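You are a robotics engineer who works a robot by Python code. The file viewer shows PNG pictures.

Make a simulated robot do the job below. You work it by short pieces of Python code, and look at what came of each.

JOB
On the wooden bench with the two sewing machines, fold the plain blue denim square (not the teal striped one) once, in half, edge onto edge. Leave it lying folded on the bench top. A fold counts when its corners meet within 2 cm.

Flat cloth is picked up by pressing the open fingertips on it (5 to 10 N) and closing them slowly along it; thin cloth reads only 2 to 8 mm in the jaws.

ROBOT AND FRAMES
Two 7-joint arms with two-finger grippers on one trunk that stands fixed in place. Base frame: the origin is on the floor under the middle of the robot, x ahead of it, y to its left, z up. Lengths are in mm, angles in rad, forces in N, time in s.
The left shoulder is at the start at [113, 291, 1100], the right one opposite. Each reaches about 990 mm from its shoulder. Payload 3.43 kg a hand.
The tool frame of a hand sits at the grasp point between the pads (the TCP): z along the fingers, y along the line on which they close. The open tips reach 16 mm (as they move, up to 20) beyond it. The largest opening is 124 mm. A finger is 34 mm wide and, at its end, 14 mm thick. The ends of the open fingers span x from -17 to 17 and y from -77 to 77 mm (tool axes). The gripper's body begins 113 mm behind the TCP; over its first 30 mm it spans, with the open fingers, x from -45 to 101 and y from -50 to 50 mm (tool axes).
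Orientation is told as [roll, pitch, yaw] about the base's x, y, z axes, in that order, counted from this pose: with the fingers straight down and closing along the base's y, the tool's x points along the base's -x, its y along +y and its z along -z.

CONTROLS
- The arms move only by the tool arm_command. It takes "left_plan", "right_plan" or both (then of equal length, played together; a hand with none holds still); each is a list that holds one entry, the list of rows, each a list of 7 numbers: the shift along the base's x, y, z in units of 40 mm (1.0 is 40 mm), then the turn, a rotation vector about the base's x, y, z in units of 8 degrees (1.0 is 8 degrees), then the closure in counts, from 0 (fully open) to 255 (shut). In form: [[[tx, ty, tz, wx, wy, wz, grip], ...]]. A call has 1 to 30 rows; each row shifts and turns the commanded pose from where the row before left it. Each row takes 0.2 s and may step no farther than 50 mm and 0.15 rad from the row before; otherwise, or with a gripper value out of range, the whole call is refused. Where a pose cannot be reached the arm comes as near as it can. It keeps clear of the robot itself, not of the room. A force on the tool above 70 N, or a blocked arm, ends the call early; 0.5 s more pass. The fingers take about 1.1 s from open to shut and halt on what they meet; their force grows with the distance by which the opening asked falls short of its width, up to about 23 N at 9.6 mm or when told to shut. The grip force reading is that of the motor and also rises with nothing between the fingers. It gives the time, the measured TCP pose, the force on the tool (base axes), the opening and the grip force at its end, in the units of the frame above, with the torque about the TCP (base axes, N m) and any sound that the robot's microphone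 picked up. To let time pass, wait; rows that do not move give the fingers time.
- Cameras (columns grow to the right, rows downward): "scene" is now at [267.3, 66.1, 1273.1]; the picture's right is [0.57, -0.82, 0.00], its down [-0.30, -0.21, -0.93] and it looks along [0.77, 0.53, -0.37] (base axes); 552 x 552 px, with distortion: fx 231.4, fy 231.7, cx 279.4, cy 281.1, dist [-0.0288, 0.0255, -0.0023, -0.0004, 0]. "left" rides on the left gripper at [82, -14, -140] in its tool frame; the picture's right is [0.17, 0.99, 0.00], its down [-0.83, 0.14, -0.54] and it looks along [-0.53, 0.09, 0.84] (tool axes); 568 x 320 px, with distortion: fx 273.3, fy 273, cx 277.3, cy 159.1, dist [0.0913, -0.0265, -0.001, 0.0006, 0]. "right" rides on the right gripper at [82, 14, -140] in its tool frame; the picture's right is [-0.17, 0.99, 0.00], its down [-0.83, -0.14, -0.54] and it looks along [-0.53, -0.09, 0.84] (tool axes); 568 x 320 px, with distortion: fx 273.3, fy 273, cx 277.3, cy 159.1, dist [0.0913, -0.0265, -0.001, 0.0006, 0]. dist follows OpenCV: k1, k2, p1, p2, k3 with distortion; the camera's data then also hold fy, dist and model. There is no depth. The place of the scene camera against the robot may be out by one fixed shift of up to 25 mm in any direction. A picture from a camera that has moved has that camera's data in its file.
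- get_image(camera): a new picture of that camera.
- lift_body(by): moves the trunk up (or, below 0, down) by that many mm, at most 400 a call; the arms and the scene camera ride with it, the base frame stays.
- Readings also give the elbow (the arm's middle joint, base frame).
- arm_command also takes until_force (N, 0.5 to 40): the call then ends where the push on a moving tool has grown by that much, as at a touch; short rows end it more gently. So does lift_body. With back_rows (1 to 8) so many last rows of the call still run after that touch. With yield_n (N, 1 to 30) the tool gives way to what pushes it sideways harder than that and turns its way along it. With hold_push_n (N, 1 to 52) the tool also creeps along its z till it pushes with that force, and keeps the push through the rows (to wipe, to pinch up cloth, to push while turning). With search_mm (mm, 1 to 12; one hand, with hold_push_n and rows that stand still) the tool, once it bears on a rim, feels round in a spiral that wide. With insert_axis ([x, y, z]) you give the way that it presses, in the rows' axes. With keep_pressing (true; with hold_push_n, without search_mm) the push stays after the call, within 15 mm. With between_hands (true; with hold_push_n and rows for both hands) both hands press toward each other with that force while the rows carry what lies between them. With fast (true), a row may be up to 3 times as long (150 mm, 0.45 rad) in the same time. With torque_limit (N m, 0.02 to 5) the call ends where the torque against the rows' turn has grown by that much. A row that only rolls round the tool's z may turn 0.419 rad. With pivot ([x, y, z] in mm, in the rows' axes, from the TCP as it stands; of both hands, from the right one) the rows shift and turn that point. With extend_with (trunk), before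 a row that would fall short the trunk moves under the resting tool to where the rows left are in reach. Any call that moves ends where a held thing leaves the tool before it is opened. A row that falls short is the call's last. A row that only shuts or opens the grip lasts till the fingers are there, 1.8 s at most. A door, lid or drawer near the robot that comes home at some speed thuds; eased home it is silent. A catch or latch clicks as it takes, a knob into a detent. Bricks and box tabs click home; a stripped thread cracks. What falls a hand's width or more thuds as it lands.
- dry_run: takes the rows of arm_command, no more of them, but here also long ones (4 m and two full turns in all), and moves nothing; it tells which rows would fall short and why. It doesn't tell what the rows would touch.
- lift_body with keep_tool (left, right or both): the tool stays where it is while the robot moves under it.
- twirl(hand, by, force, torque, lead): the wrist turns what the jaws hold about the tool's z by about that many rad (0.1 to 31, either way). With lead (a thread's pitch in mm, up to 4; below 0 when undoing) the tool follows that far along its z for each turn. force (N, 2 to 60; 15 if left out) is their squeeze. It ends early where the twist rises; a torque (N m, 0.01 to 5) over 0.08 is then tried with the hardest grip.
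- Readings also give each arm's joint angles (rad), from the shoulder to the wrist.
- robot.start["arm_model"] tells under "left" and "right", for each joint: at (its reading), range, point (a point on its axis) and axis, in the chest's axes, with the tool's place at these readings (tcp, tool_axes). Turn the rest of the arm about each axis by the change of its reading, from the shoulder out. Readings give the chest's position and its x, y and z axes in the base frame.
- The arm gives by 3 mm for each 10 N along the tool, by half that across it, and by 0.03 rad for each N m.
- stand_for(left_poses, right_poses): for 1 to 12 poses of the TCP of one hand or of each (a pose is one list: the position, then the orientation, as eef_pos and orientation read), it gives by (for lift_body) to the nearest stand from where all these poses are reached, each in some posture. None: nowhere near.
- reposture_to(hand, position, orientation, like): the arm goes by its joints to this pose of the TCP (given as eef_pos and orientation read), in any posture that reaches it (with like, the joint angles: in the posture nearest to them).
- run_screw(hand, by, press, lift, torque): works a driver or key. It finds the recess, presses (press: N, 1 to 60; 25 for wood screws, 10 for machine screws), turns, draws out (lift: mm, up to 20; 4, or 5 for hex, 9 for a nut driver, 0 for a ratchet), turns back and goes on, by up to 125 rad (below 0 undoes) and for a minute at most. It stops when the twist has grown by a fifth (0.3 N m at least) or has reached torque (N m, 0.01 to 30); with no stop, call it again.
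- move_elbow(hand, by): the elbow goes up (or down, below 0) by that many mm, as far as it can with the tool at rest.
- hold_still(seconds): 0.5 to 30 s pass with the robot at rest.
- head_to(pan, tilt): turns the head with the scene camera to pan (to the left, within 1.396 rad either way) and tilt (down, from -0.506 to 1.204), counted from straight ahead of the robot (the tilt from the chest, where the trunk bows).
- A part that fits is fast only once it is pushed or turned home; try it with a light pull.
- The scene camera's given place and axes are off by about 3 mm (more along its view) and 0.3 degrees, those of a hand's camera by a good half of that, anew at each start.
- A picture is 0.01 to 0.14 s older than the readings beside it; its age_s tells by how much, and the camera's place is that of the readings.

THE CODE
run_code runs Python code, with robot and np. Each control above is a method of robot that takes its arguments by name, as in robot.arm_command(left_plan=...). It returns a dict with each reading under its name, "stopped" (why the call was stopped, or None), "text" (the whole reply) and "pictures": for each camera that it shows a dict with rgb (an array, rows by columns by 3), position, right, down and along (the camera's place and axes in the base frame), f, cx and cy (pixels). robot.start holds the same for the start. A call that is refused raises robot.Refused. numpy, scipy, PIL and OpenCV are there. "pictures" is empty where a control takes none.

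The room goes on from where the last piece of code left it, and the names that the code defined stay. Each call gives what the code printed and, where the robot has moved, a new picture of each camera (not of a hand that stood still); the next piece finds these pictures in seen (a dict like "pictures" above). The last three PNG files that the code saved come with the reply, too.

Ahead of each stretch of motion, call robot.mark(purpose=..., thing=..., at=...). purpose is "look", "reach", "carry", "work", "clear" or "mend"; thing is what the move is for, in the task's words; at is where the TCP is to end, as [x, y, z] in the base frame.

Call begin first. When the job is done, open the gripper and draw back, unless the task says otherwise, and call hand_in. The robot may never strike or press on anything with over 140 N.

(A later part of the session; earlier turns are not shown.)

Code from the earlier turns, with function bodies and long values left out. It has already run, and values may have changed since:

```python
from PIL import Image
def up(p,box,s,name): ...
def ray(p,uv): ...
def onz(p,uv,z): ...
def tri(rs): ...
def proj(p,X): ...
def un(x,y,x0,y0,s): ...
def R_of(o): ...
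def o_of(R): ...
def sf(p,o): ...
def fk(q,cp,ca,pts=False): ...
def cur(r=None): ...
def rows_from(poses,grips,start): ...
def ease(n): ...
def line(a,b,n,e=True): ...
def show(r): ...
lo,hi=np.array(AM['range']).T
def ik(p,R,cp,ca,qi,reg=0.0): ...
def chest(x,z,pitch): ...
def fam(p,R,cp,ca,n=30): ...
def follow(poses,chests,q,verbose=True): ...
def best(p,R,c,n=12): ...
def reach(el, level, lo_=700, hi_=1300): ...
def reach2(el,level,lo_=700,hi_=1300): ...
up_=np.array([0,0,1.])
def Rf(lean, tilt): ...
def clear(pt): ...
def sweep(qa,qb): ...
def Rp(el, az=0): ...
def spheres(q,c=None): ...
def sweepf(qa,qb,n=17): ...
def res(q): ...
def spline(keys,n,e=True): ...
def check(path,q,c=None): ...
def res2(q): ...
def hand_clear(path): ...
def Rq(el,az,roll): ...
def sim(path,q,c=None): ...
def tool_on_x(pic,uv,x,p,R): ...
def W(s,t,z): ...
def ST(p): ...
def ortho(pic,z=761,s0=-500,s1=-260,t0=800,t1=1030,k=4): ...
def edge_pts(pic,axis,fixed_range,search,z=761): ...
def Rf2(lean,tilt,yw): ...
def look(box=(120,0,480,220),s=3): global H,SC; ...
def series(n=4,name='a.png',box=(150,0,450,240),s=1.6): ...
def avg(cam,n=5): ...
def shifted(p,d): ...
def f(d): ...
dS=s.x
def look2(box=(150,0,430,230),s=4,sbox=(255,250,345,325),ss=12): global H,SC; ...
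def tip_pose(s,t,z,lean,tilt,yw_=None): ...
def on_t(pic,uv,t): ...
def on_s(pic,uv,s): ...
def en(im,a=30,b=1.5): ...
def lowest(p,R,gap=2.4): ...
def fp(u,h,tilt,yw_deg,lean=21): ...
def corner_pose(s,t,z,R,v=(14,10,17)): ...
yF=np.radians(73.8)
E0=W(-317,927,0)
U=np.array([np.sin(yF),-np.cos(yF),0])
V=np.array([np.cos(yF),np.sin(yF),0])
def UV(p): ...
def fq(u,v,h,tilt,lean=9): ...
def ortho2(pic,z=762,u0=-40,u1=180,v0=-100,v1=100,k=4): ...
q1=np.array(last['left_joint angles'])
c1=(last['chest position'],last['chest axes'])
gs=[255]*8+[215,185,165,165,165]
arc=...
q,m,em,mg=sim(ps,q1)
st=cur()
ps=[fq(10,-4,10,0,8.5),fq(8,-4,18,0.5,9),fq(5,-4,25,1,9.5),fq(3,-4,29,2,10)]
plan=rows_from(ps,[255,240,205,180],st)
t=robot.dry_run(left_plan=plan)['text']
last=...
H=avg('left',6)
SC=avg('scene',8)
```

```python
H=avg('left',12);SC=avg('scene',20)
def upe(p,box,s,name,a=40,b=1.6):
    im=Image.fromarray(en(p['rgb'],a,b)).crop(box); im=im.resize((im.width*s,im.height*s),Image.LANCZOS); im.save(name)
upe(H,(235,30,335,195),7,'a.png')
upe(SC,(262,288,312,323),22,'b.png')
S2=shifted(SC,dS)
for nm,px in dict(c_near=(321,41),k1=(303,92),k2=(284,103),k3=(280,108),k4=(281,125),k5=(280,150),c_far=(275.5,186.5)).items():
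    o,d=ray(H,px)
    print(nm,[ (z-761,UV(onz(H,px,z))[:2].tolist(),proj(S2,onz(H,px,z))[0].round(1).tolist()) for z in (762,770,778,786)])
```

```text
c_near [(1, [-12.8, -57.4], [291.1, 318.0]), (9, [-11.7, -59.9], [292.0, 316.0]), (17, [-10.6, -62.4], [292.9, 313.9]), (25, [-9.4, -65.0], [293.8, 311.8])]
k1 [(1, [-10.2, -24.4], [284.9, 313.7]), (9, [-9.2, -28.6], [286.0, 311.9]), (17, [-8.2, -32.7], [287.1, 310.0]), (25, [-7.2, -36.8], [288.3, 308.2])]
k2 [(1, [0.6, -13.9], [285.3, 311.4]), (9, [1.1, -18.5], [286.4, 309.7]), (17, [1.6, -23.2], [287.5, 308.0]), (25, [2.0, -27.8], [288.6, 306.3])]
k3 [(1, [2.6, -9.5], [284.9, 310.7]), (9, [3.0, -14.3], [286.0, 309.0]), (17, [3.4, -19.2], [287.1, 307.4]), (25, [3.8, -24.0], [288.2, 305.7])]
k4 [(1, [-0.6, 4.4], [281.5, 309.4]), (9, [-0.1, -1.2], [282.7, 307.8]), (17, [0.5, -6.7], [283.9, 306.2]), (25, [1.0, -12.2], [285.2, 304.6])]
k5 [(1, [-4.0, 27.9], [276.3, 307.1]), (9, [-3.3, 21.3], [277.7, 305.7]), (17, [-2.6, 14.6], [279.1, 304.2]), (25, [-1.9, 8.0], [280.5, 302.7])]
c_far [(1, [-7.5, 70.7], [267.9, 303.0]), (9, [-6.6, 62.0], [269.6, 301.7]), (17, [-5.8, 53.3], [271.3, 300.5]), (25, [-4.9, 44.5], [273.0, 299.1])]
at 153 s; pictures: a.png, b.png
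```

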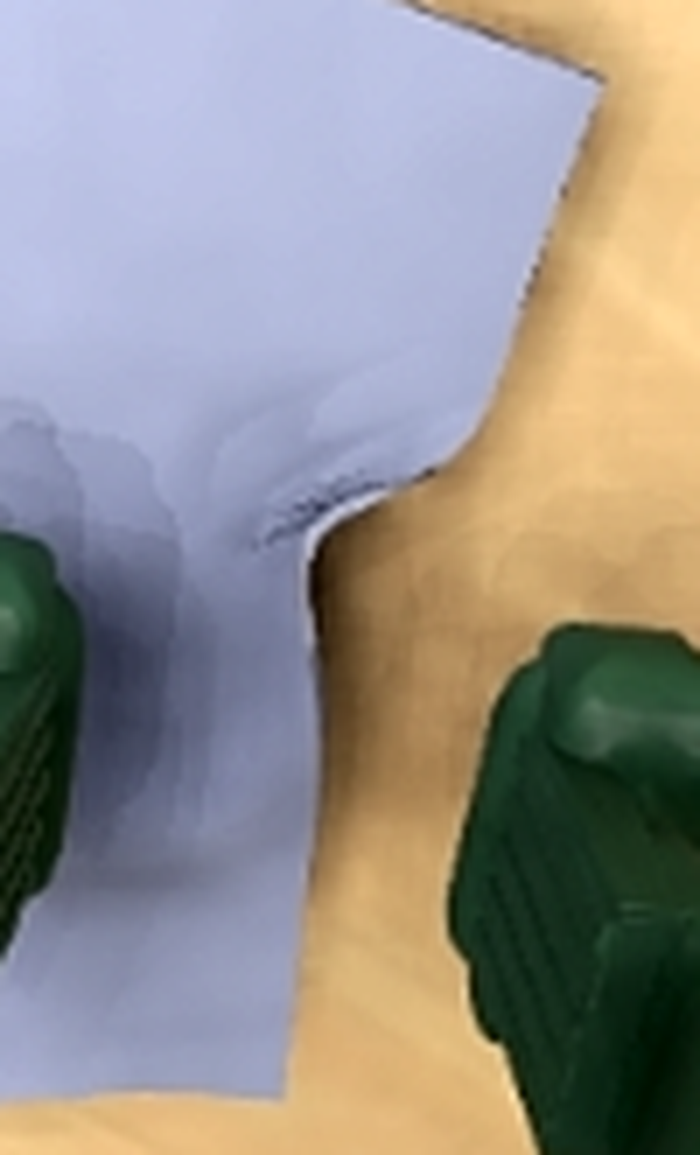

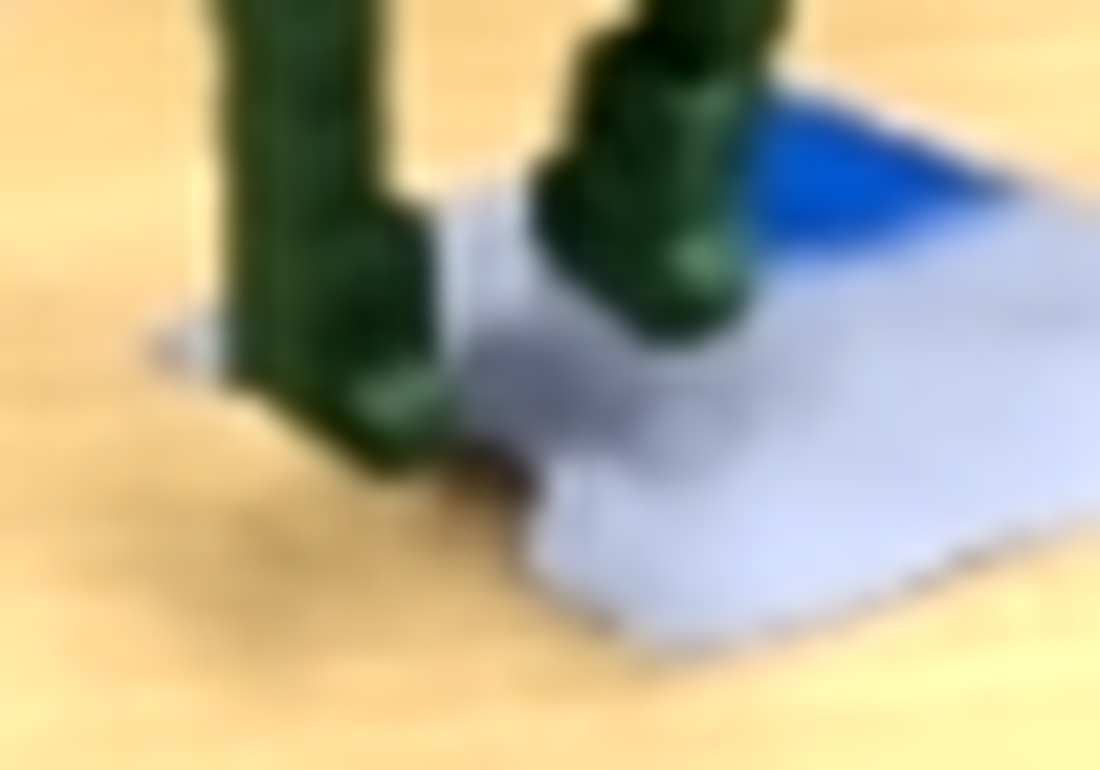

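```python
print(E0,U,V,lo,hi)
c1=(np.array(last['chest position']),np.array(last['chest axes'])) if not isinstance(c1[0],list) else (last['chest position'],last['chest axes'])
q1=np.array(last['left_joint angles'])
print(c1)
p,R=cur();print('tool axes in U,V,z',np.array([[R[:,i]@U,R[:,i]@V,R[2,i]] for i in range(3)]).round(2))
upe(H,(185,90,360,215),6,'a.png',10,2.2)
```

```text
[873.53271297 443.57479569   0.        ] [ 0.96029369 -0.27899111  0.        ] [0.27899111 0.96029369 0.        ] [-1.15192 -0.40143 -2.56563  0.03491 -1.46608 -2.00713 -3.00197] [2.96706 2.56563 2.56563 2.51327 1.46608 2.00713 3.00197]
([139.1, -0.8, 967.2], [[0.7082, 0.0, -0.706], [0.0, 1.0, 0.0], [0.706, 0.0, 0.7082]])
tool axes in U,V,z [[ 0.01 -0.99 -0.17]
 [-1.   -0.   -0.04]
 [ 0.04  0.17 -0.99]]
at 153 s; pictures: a.png
```

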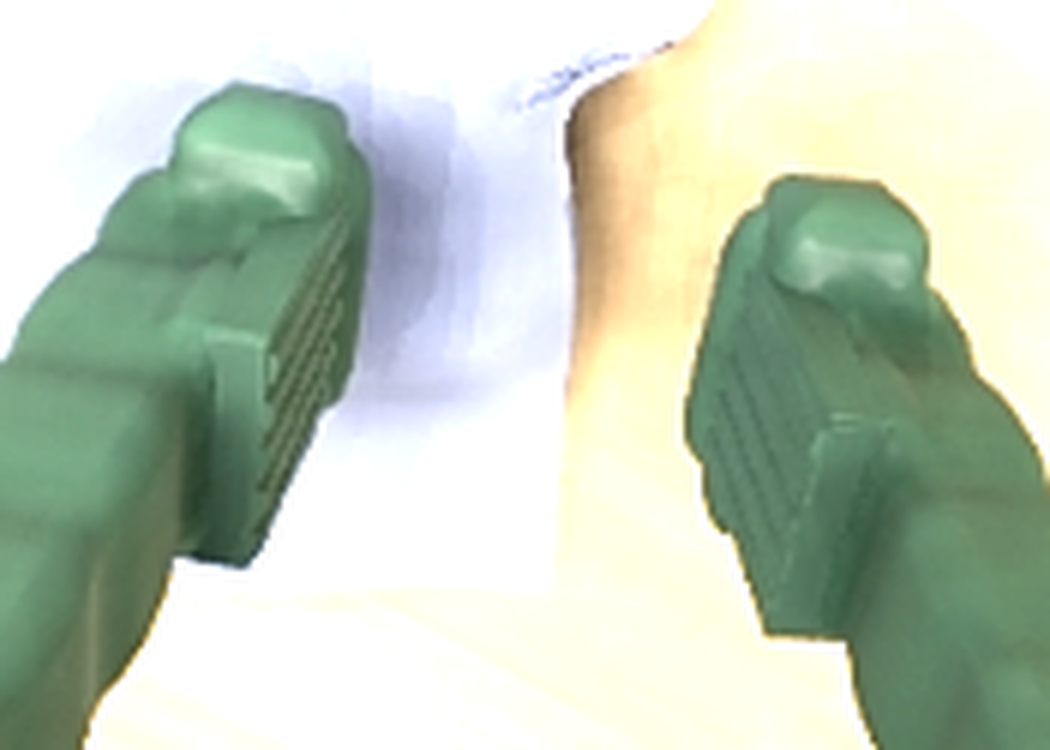

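```python
p,R=cur()
def tray(px):
    o,d=ray(H,(185+(px[0]+.5)/6-.5,90+(px[1]+.5)/6-.5));return R.T@(o-p),R.T@d
M=np.diag([1,-1,1.])
for nm,a,b in [('pad top near',(822,432),(266,347)),('pad top far',(768,632),(247,565)),('pad top outer near',(895,425),(200,335)),('pad end near',(735,228),(368,160)),('pad end far',(688,420),(355,388)),('nose end inner',(775,180),(340,103)),('nose end outer',(882,183),(235,84)),('nose top inner',(780,280),(325,205)),('nose top outer',(925,275),(172,165))]:
    ra=tray(a);rb=tray(b);x,e=tri([ra,(M@rb[0],M@rb[1])])
    o,d=ra;print(nm,x.round(1),e,'on y=18:',(o+d*(18-o[1])/d[1]).round(1))
```

```text
pad top near [-11.   30.7  12.3] [0.3, 0.3] on y=18: [ 14.9  18.  -30.4]
pad top far [-36.9  30.3   7.9] [0.1, 0.1] on y=18: [ -4.4  18.  -32.4]
pad top outer near [-7.  37.   7.8] [0.5, 0.5] on y=18: [ 25.9  18.  -46.2]
pad end near [-7.7 24.3 55.6] [0.7, 0.7] on y=18: [ 6.1 18.  24. ]
pad end far [-31.5  21.9  41.5] [1.0, 1.0] on y=18: [-18.9  18.   23. ]
nose end inner [-2.5 28.9 60.5] [0.5, 0.5] on y=18: [18.2 18.  10.4]
nose end outer [ 0.4 41.7 56. ] [0.2, 0.2] on y=18: [ 34.8  18.  -26.2]
nose top inner [-6.3 28.  38.7] [0.4, 0.4] on y=18: [14. 18. -3.]
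nose top outer [-5.6 46.7 43.1] [0.3, 0.3] on y=18: [ 35.5  18.  -42.3]
at 153 s; pictures: none, as the robot has not moved
```

```python
def fl(u,v,h,tilt,lean,gap):
    R=Rf2(lean,tilt,yF);return (E0+U*u+V*v+up_*(761+h)-R@np.array([0,gap/2,18.]),R)
def Lof(r=None):
    r=r or last;p,R=cur(r);return UV(p+R@np.array([0,r['left_finger_gap']/2,18.]))
print(Lof())
g=36
A=[(-13,-2.5,17,5,7),(-11,-1,10,8,4),(-9,0,6,10,2),(-7,0,4.6,10,2),(-4,0,4.4,10,2),(-1,0,4.4,10,2),(1.5,0,5,10.5,2),(4,0,7,12,2),(6.5,0,9.3,13.5,2),(9,0,11.6,15,2),(12,0,13.6,17,2),(15,0,15.3,19,2),(18,0,16.5,21,2),(20,0,17,22,2)]
ps=[fl(*a,g) for a in A]
check(ps,q1);print(sim(ps,q1),hand_clear(ps))
rows=rows_from(ps,[180]*len(ps),cur())
print(robot.dry_run(left_plan=rows)['text'][:600])
```

```text
[-17.1  -2.8  23.3]
[875. 438. 797.] [ 2.1   0.2  -0.04  0.77  0.05 -1.96  1.07] 0.0 [527. 365. 890.] [ 85. 199.  85.]
[877. 440. 791.] [ 2.08  0.2   0.04  0.81  0.05 -1.95  1.04] 0.0 [524. 367. 880.] [ 74. 196.  76.]
[879. 441. 788.] [ 2.06  0.2   0.09  0.82  0.06 -1.94  1.02] 0.0 [523. 368. 875.] [ 61. 190.  72.]
[881. 441. 786.] [ 2.07  0.19  0.09  0.81  0.06 -1.93  1.02] 0.0 [524. 367. 877.] [ 63. 191.  74.]
[884. 440. 786.] [ 2.08  0.19  0.09  0.79  0.06 -1.92  1.03] 0.0 [525. 367. 880.] [ 65. 193.  77.]
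[886. 439. 786.] [ 2.09  0.19  0.09  0.76  0.06 -1.9   1.03] 0.0 [526. 366. 885.] [ 67. 195.  80.]
[889. 439. 787.] [ 2.09  0.19  0.09  0.76  0.06 -1.9   1.03] 0.0 [526. 366. 885.] [ 67. 195.  81.]
[891. 438. 789.] [ 2.08  0.19  0.1   0.8   0.06 -1.89  1.02] 0.0 [525. 365. 880.] [ 64. 194.  77.]
[892. 437. 792.] [ 2.06  0.18  0.12  0.83  0.06 -1.89  1.02] 0.0 [524. 364. 876.] [ 61. 193.  74.]
[894. 437. 795.] [ 2.05  0.18  0.13  0.86  0.07 -1.88  1.01] 0.0 [523. 363. 871.] [ 58. 192.  71.]
[896. 436. 797.] [ 2.04  0.17  0.15  0.9   0.07 -1.88  1.01] 0.0 [522. 362. 864.] [ 54. 190.  67.]
[898. 436. 799.] [ 2.02  0.17  0.17  0.94  0.07 -1.87  1.  ] 0.0 [521. 360. 858.] [ 50. 188.  63.]
[901. 435. 801.] [ 2.    0.16  0.19  0.97  0.07 -1.85  0.99] 0.0 [520. 357. 851.] [ 47. 187.  60.]
[902. 435. 801.] [ 1.99  0.15  0.2   0.99  0.07 -1.85  0.99] 0.0 [519. 356. 849.] [ 46. 186.  59.]
(array([ 1.99395428,  0.1549792 ,  0.20471042,  0.98686251,  0.07444406,
       -1.84605607,  0.98547534]), array([ 45.56888322, 186.47926101,  59.39310293]), np.float64(1.655040195837968e-06), np.float64(0.045585641391806764)) -11.566667858068172
every row is in reach
at 153 s; pictures: scene
```

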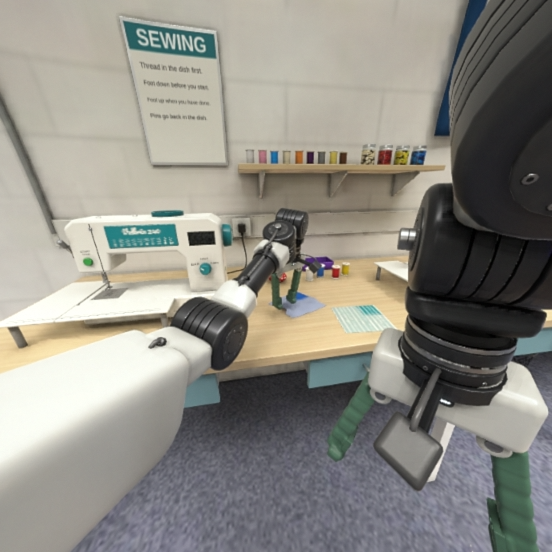

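```python
A=[(-13,-2.5,17,5,7),(-11,-1,10,8,4),(-9,0,6,10,2),(-7,0,4.6,10,2),(-4,0,4.4,10,2),(-1,0,4.4,10,2),(1.5,0,5,10.5,2),(4,0,7,12,2),(6.5,0,9.3,13.5,2.5),(9,0,11.6,15,3),(12,0,13.6,16.5,3.5),(15,0,15.3,18,4),(18,0,16.5,19.5,4.5),(20,0,17,20,5)]
ps=[fl(*a,36) for a in A]
print(sim(ps,q1)[1:])
robot.mark(purpose='reach',thing='near edge of the blue denim square',at=[float(x) for x in ps[-1][0]])
last=robot.arm_command(left_plan=rows_from(ps,[180]*len(ps),cur()))
show(last);print(Lof())
look2(box=(170,20,400,220),s=4,sbox=(255,270,335,330),ss=13)
```

```text
(array([ 60.22131187, 190.20899174,  59.41243435]), np.float64(1.655040195837968e-06), np.float64(0.045585641391806764))
stopped None
time_s 156.4
left_eef_pos [904.8, 432.8, 800.5]
left_orientation [-0.345, -0.088, 1.322]
left_ft_force [-0.7, 0.0, -0.1]
left_torque [0.0, -0.03, -0.03]
left_finger_gap 35.9
left_grip_force 0.0
left_joint angles [2.004, 0.166, 0.115, 0.963, 0.086, -1.84, 1.021]
left_elbow [517.8, 356.5, 851.6]
[22.2  0.  16.6]
at 156 s; pictures: scene, left, a.png, b.png
```

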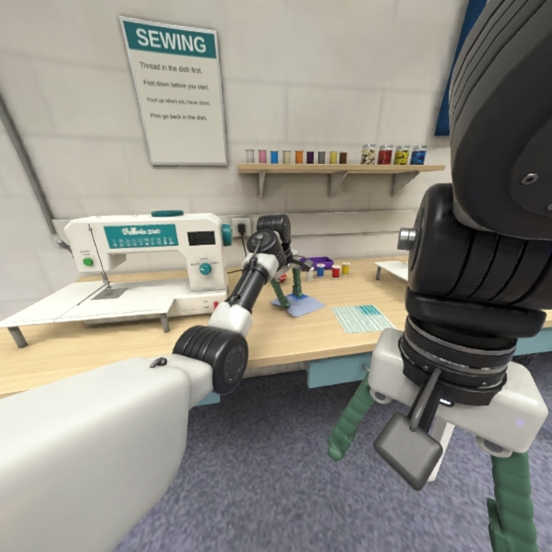

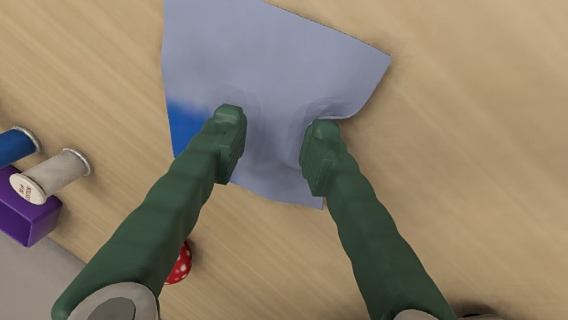

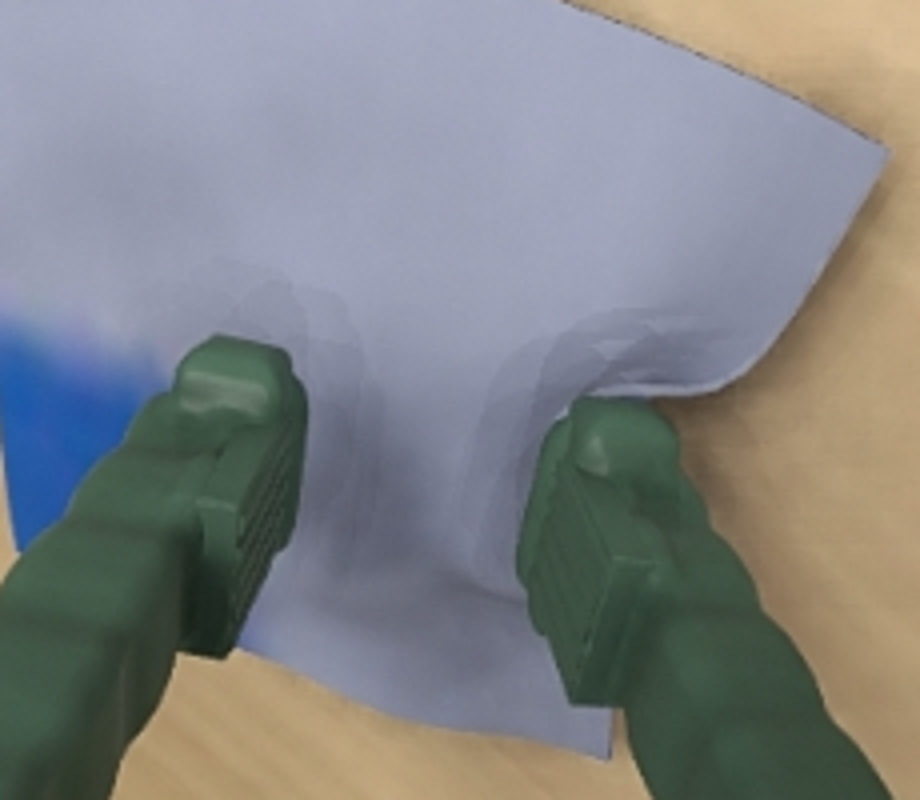

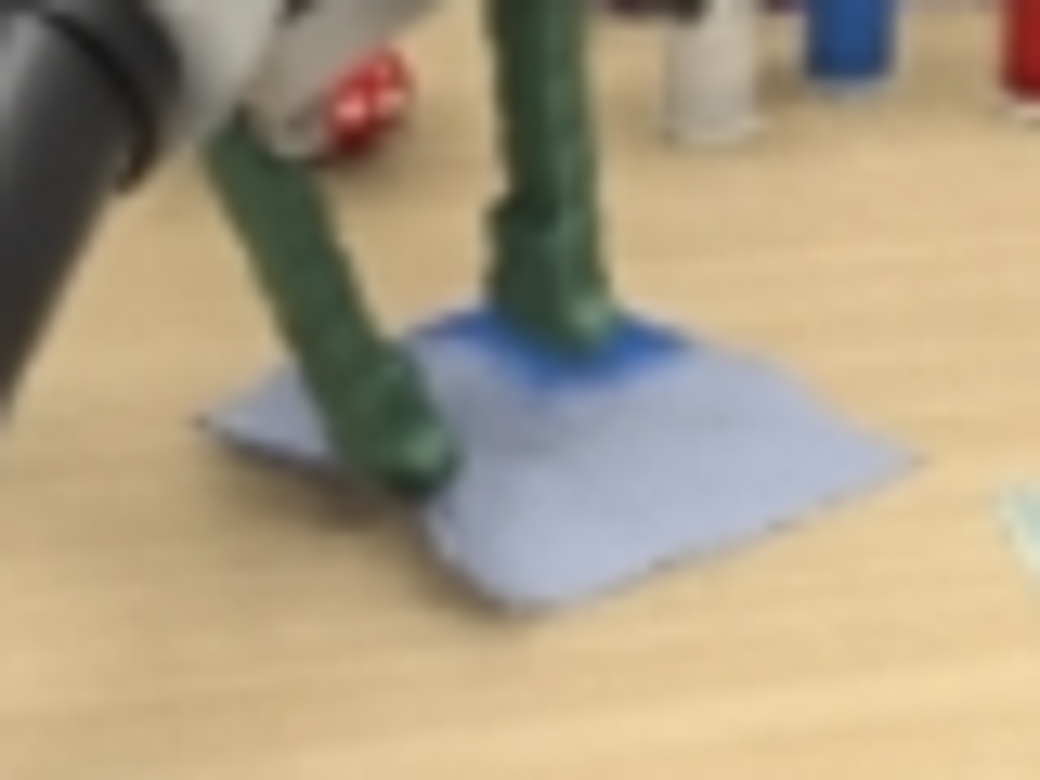

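```python
H=avg('left',10);SC=avg('scene',20);S2=shifted(SC,dS)
upe(H,(285,95,375,215),9,'a.png',30,1.7)
upe(SC,(265,290,305,322),26,'b.png',30,1.5)
Image.fromarray(ortho2(H)).save('c.png')
for nm,px in dict(c_near=(391.5,57),k1=(357,114),k2=(335,117),k3=(318,117),k4=(309,123),c_far=(322,209)).items():
    print(nm,[ (z-761,UV(onz(H,px,z))[:2].tolist(),proj(S2,onz(H,px,z))[0].round(1).tolist()) for z in (762,770,778,786)])
p,R=cur()
for t in [(0,18,18),(10,18,18),(-10,18,18),(17,22,19),(17,35,19)]:
    X=p+R@np.array(t,float);print(t,UV(X),proj(H,X).round(1),proj(S2,X).round(1))
```

```text
c_near [(1, [-8.6, -56.9], [292.0, 317.5]), (9, [-8.1, -58.8], [292.6, 315.4]), (17, [-7.5, -60.6], [293.2, 313.3]), (25, [-7.0, -62.5], [293.8, 311.2])]
k1 [(1, [-2.9, -20.3], [285.7, 312.4]), (9, [-2.7, -23.9], [286.6, 310.7]), (17, [-2.5, -27.5], [287.4, 308.9]), (25, [-2.2, -31.1], [288.2, 307.0])]
k2 [(1, [9.4, -13.8], [287.3, 310.5]), (9, [9.1, -17.8], [288.1, 308.9]), (17, [8.7, -21.7], [288.8, 307.2]), (25, [8.4, -25.6], [289.6, 305.4])]
k3 [(1, [20.1, -10.1], [289.0, 309.1]), (9, [19.2, -14.2], [289.7, 307.5]), (17, [18.4, -18.3], [290.3, 305.9]), (25, [17.5, -22.4], [291.0, 304.2])]
k4 [(1, [24.9, -3.7], [288.8, 308.0]), (9, [23.8, -8.1], [289.5, 306.4]), (17, [22.7, -12.5], [290.2, 304.9]), (25, [21.6, -16.9], [290.9, 303.3])]
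c_far [(1, [-4.6, 69.3], [268.8, 302.9]), (9, [-4.2, 61.4], [270.2, 301.6]), (17, [-3.9, 53.5], [271.6, 300.3]), (25, [-3.6, 45.6], [273.1, 298.9])]
(0, 18, 18) [22.1  0.  16.6] [[305.5 139.4]] [[287.5 303.7]]
(10, 18, 18) [22.5 -9.9 15.7] [[309.  125.7]] [[289.6 305. ]]
(-10, 18, 18) [21.8 10.  17.4] [[302.3 152.3]] [[285.5 302.5]]
(17, 22, 19) [ 19.3 -16.8  12.8] [[317.6 115.9]] [[290.2 306.8]]
(17, 35, 19) [  7.  -16.8   8.4] [[337.9 118.9]] [[287.4 309.1]]
at 156 s; pictures: a.png, b.png, c.png
```

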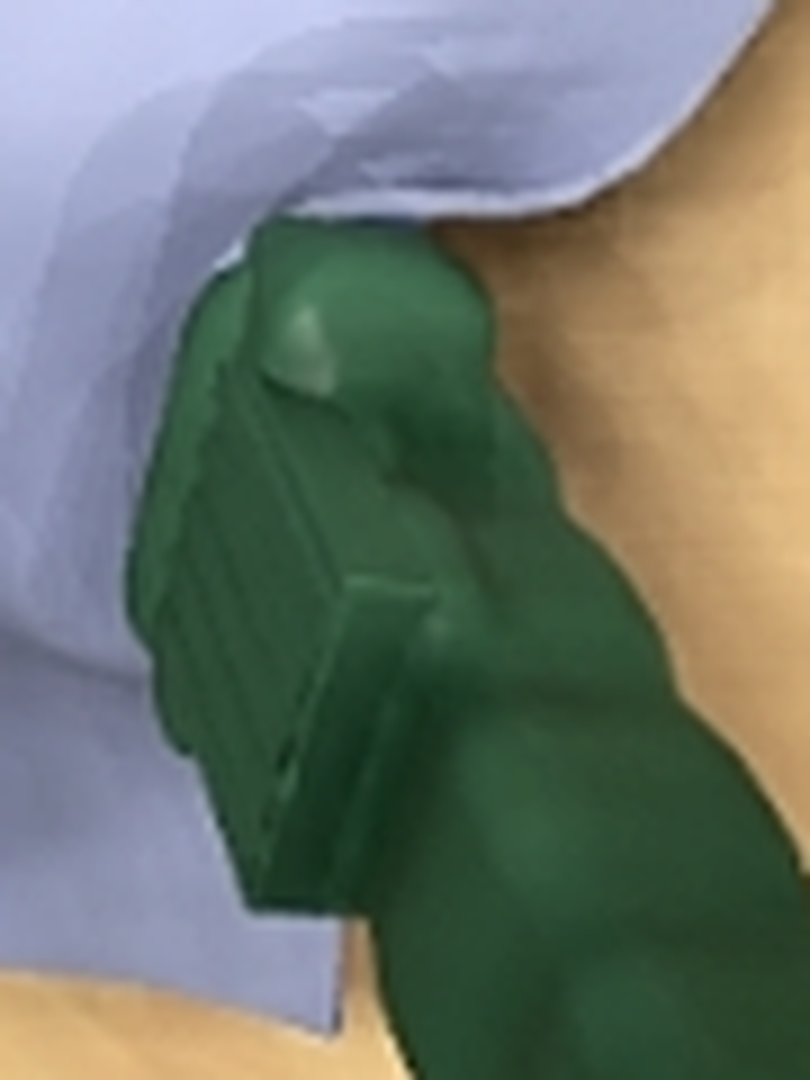

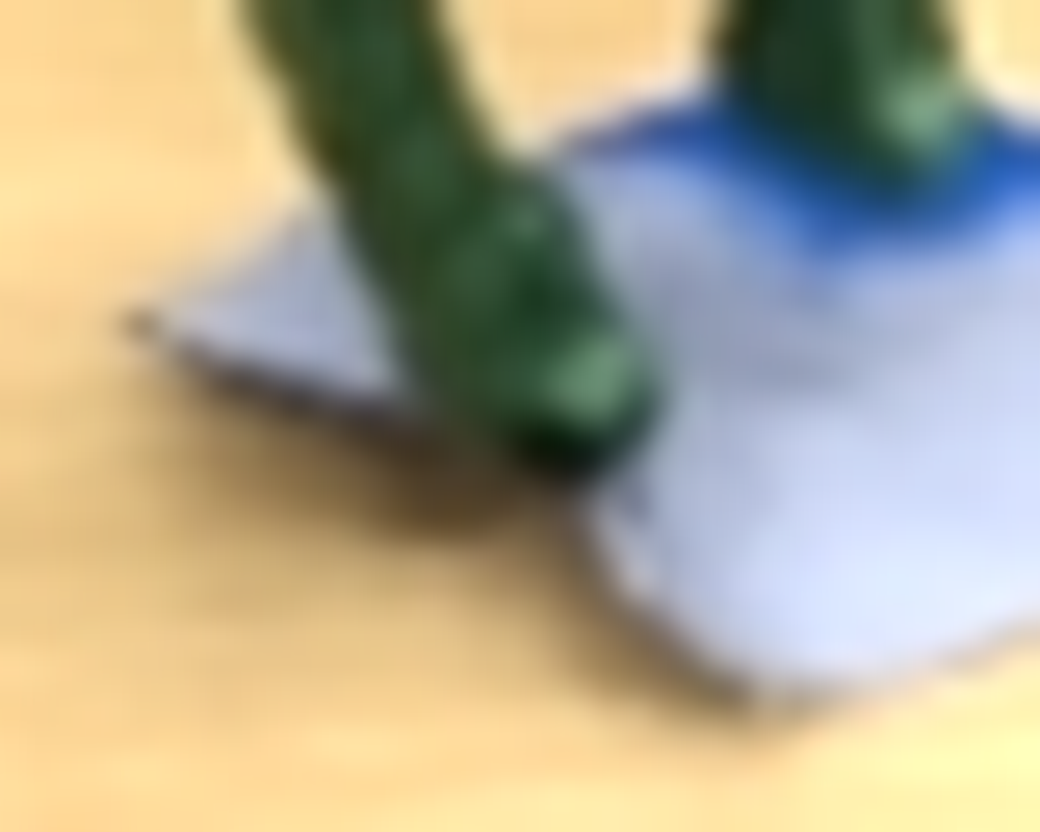

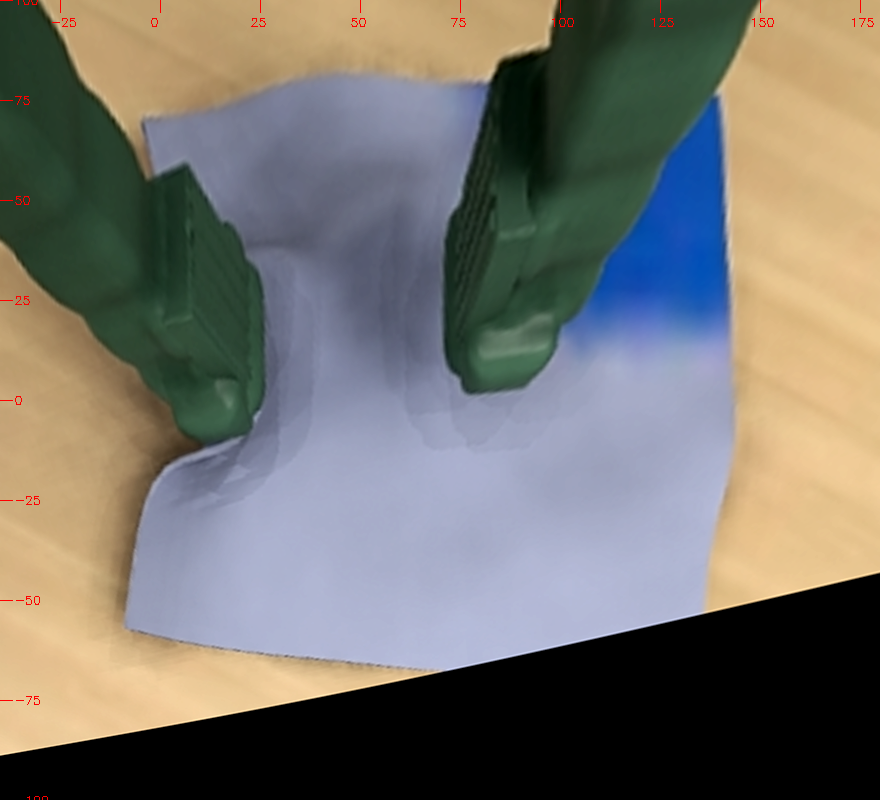

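```python
H0=H
A=[(18,0,16.5,19,5),(13.5,0,16,17,5),(9,0,15.3,14.5,4.5),(5,0,14.5,12,4),(3,0,14,11,4)]
ps=[fl(*a,36) for a in A]
robot.mark(purpose='mend',thing='near edge of the blue denim square',at=[float(x) for x in ps[-1][0]])
last=robot.arm_command(left_plan=rows_from(ps,[180]*len(ps),cur()))
show(last);print(Lof())
H=avg('left',10);SC=avg('scene',20);S2=shifted(SC,dS)
upe(H,(255,75,365,215),7,'a.png',30,1.7)
upe(SC,(265,290,305,322),26,'b.png',30,1.5)
Image.fromarray(ortho2(H)).save('c.png')
```

```text
stopped None
time_s 157.7
left_eef_pos [890.8, 435.8, 795.3]
left_orientation [-0.198, -0.065, 1.301]
left_ft_force [-0.5, -0.1, 0.6]
left_torque [-0.02, 0.03, 0.02]
left_finger_gap 35.9
left_grip_force 0.1
left_joint angles [2.084, 0.188, 0.061, 0.801, 0.07, -1.902, 1.03]
left_elbow [524.3, 366.5, 884.5]
[ 4.7 -1.5 13.2]
at 158 s; pictures: scene, left, a.png, b.png, c.png
```

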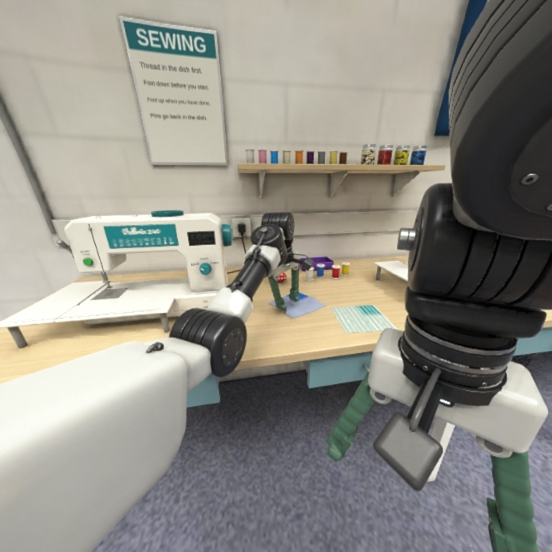

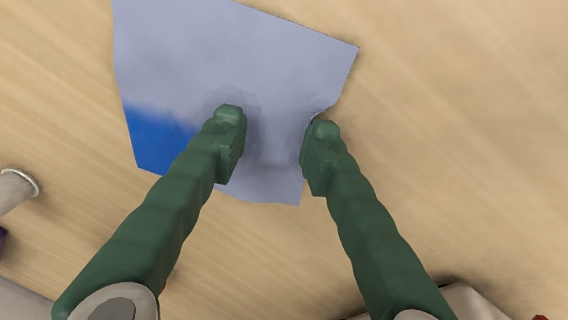

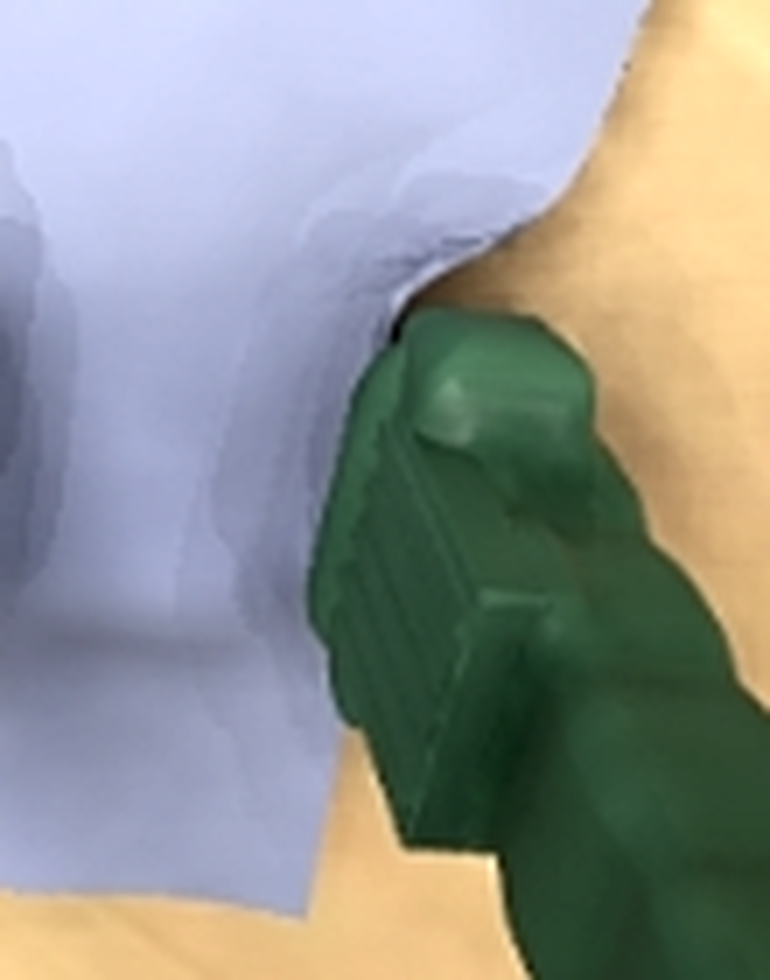

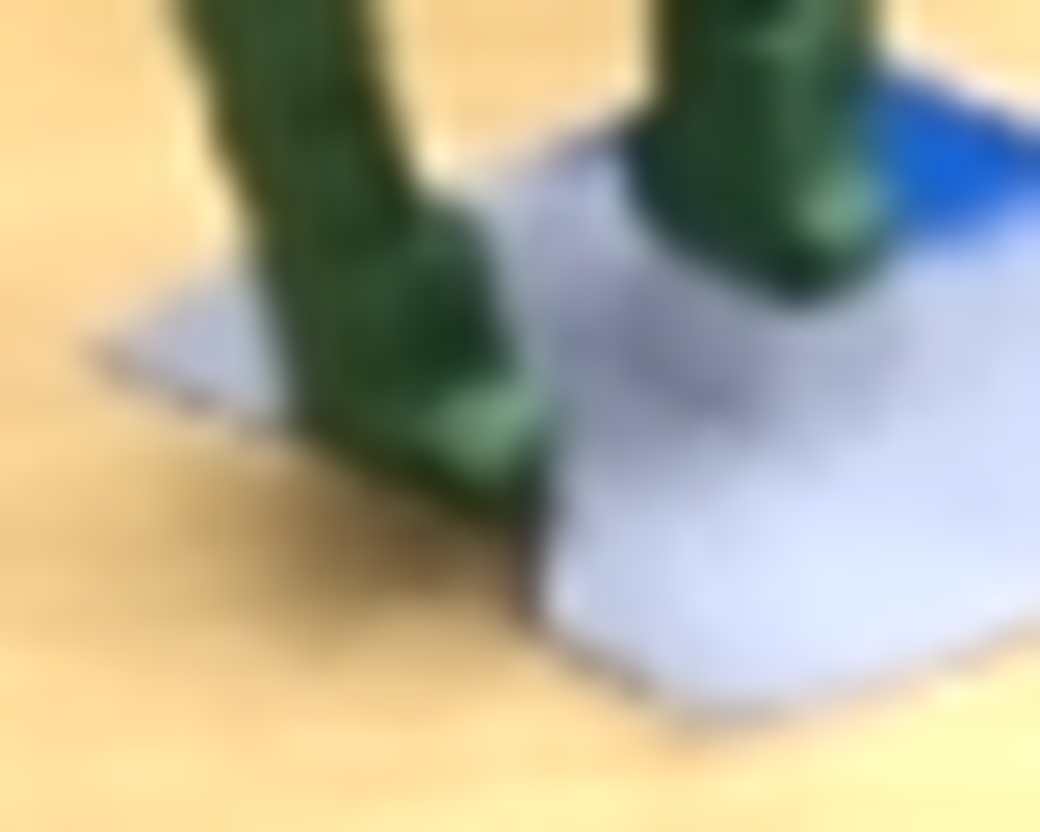

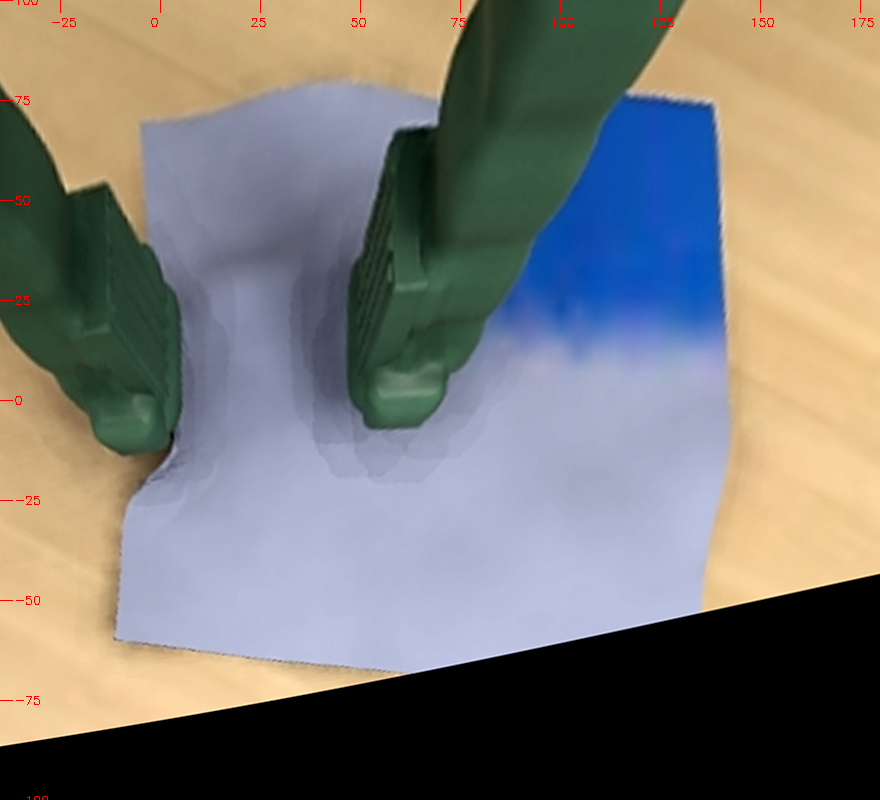

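```python
q1=np.array(last['left_joint angles']);c1=(last['chest position'],last['chest axes'])
A=[(-1,-2,13,10,2.5),(-6,-3,11,9,1),(-8,-3,7,8.5,0.3),(-8,-3,4.5,8.5,0),(-8,-3,3,8.5,0),(-8,-3,1.5,8.5,0),(-8,-3,0,8.5,0)]
ps=[fl(*a,36) for a in A]
print(sim(ps,q1))
robot.mark(purpose='reach',thing='near edge of the blue denim square',at=[float(x) for x in fl(13,-3,3,8.5,0,36)[0]])
last=robot.arm_command(left_plan=rows_from(ps,[180]*len(ps),cur()),until_force=1.5)
show(last);print(Lof())
H=avg('left',6)
upe(H,(255,75,365,215),7,'a.png',30,1.7)
```

```text
(array([ 2.09436374,  0.19439039,  0.10037458,  0.74107408,  0.06645381,
       -1.92669202,  1.01087527]), array([ 62.61627805, 192.71174029,  81.43437397]), np.float64(7.497216836377258e-07), np.float64(0.07355793680658151))
stopped None
time_s 159.4
left_eef_pos [878.0, 441.0, 783.2]
left_orientation [-0.148, -0.007, 1.28]
left_ft_force [-0.2, 0.2, 0.5]
left_torque [0.05, 0.04, -0.01]
left_finger_gap 35.9
left_grip_force 0.1
left_joint angles [2.091, 0.197, 0.094, 0.754, 0.065, -1.934, 1.005]
left_elbow [525.4, 370.0, 888.1]
[-10.1  -1.    1.8]
at 159 s; pictures: scene, left, a.png
```

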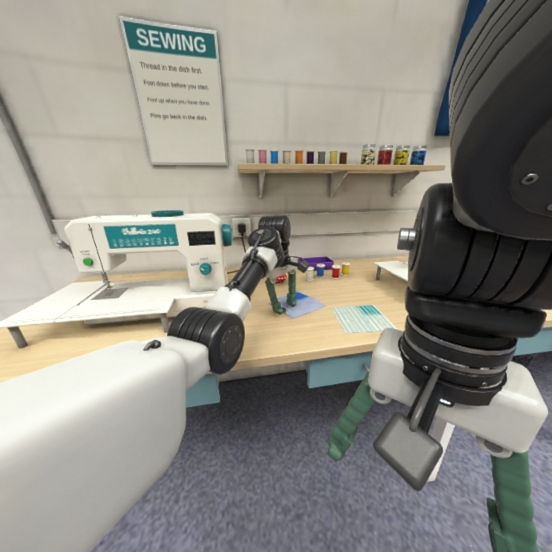

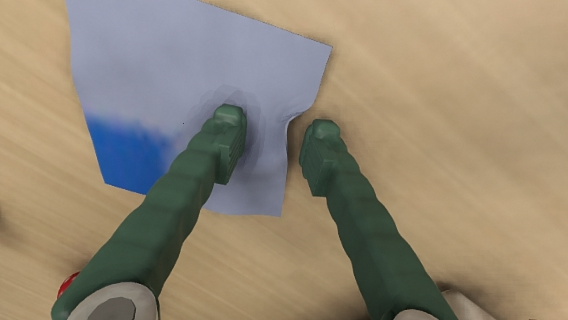

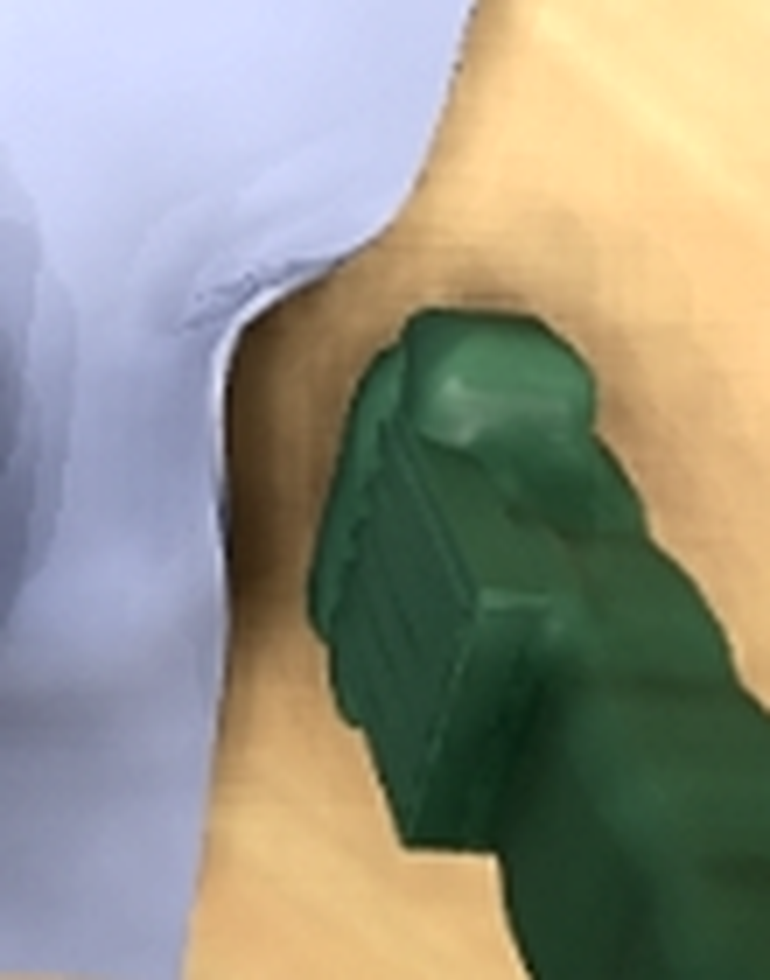

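```python
def drow(du,dv,dz,g,rv=(0,0,0)):
    d=U*du+V*dv+up_*dz
    return [float(x) for x in (*(d/40),*(np.array(rv)/np.radians(8)),g)]
rows=[drow(0,0,-1,180) for _ in range(5)]+[drow(3,-0.5,0.6,180)]+[drow(3,-0.3,0,180) for _ in range(3)]+[drow(2.8,0,0,180) for _ in range(4)]
last=robot.arm_command(left_plan=[rows],until_force=1.5,back_rows=8)
show(last);print(Lof());print(last['text'][:400])
H=avg('left',8);SC=avg('scene',16);S2=shifted(SC,dS)
upe(H,(255,75,365,215),7,'a.png',30,1.7)
upe(SC,(265,290,305,322),26,'b.png',30,1.5)
Image.fromarray(ortho2(H)).save('c.png')
```

```text
stopped None
time_s 162.4
left_eef_pos [899.5, 431.6, 783.6]
left_orientation [-0.149, 0.0, 1.281]
left_ft_force [-0.5, 0.3, 0.0]
left_torque [0.04, 0.02, 0.03]
left_finger_gap 35.9
left_grip_force 0.0
left_joint angles [2.197, 0.185, 0.084, 0.532, 0.065, -1.815, 1.019]
left_elbow [530.5, 364.3, 926.1]
[13.2 -4.1  2.1]
time_s: 162.4
left_eef_pos: [899.5, 431.6, 783.6]
left_orientation: [-0.149, 0.0, 1.281]
left_ft_force: [-0.5, 0.3, 0.0]
left_torque: [0.04, 0.02, 0.03]
left_finger_gap: 35.9
left_grip_force: 0.0
left_joint angles: [2.197, 0.185, 0.084, 0.532, 0.065, -1.815, 1.019]
left_elbow: [530.5, 364.3, 926.1]
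right_eef_pos: [511.1, 46.5, 849.3]
right_orientation: [-0.001, 0.0, 0.0]
right_ft_force: [0.4, -0.7
at 163 s; pictures: scene, left, a.png, b.png, c.png
```

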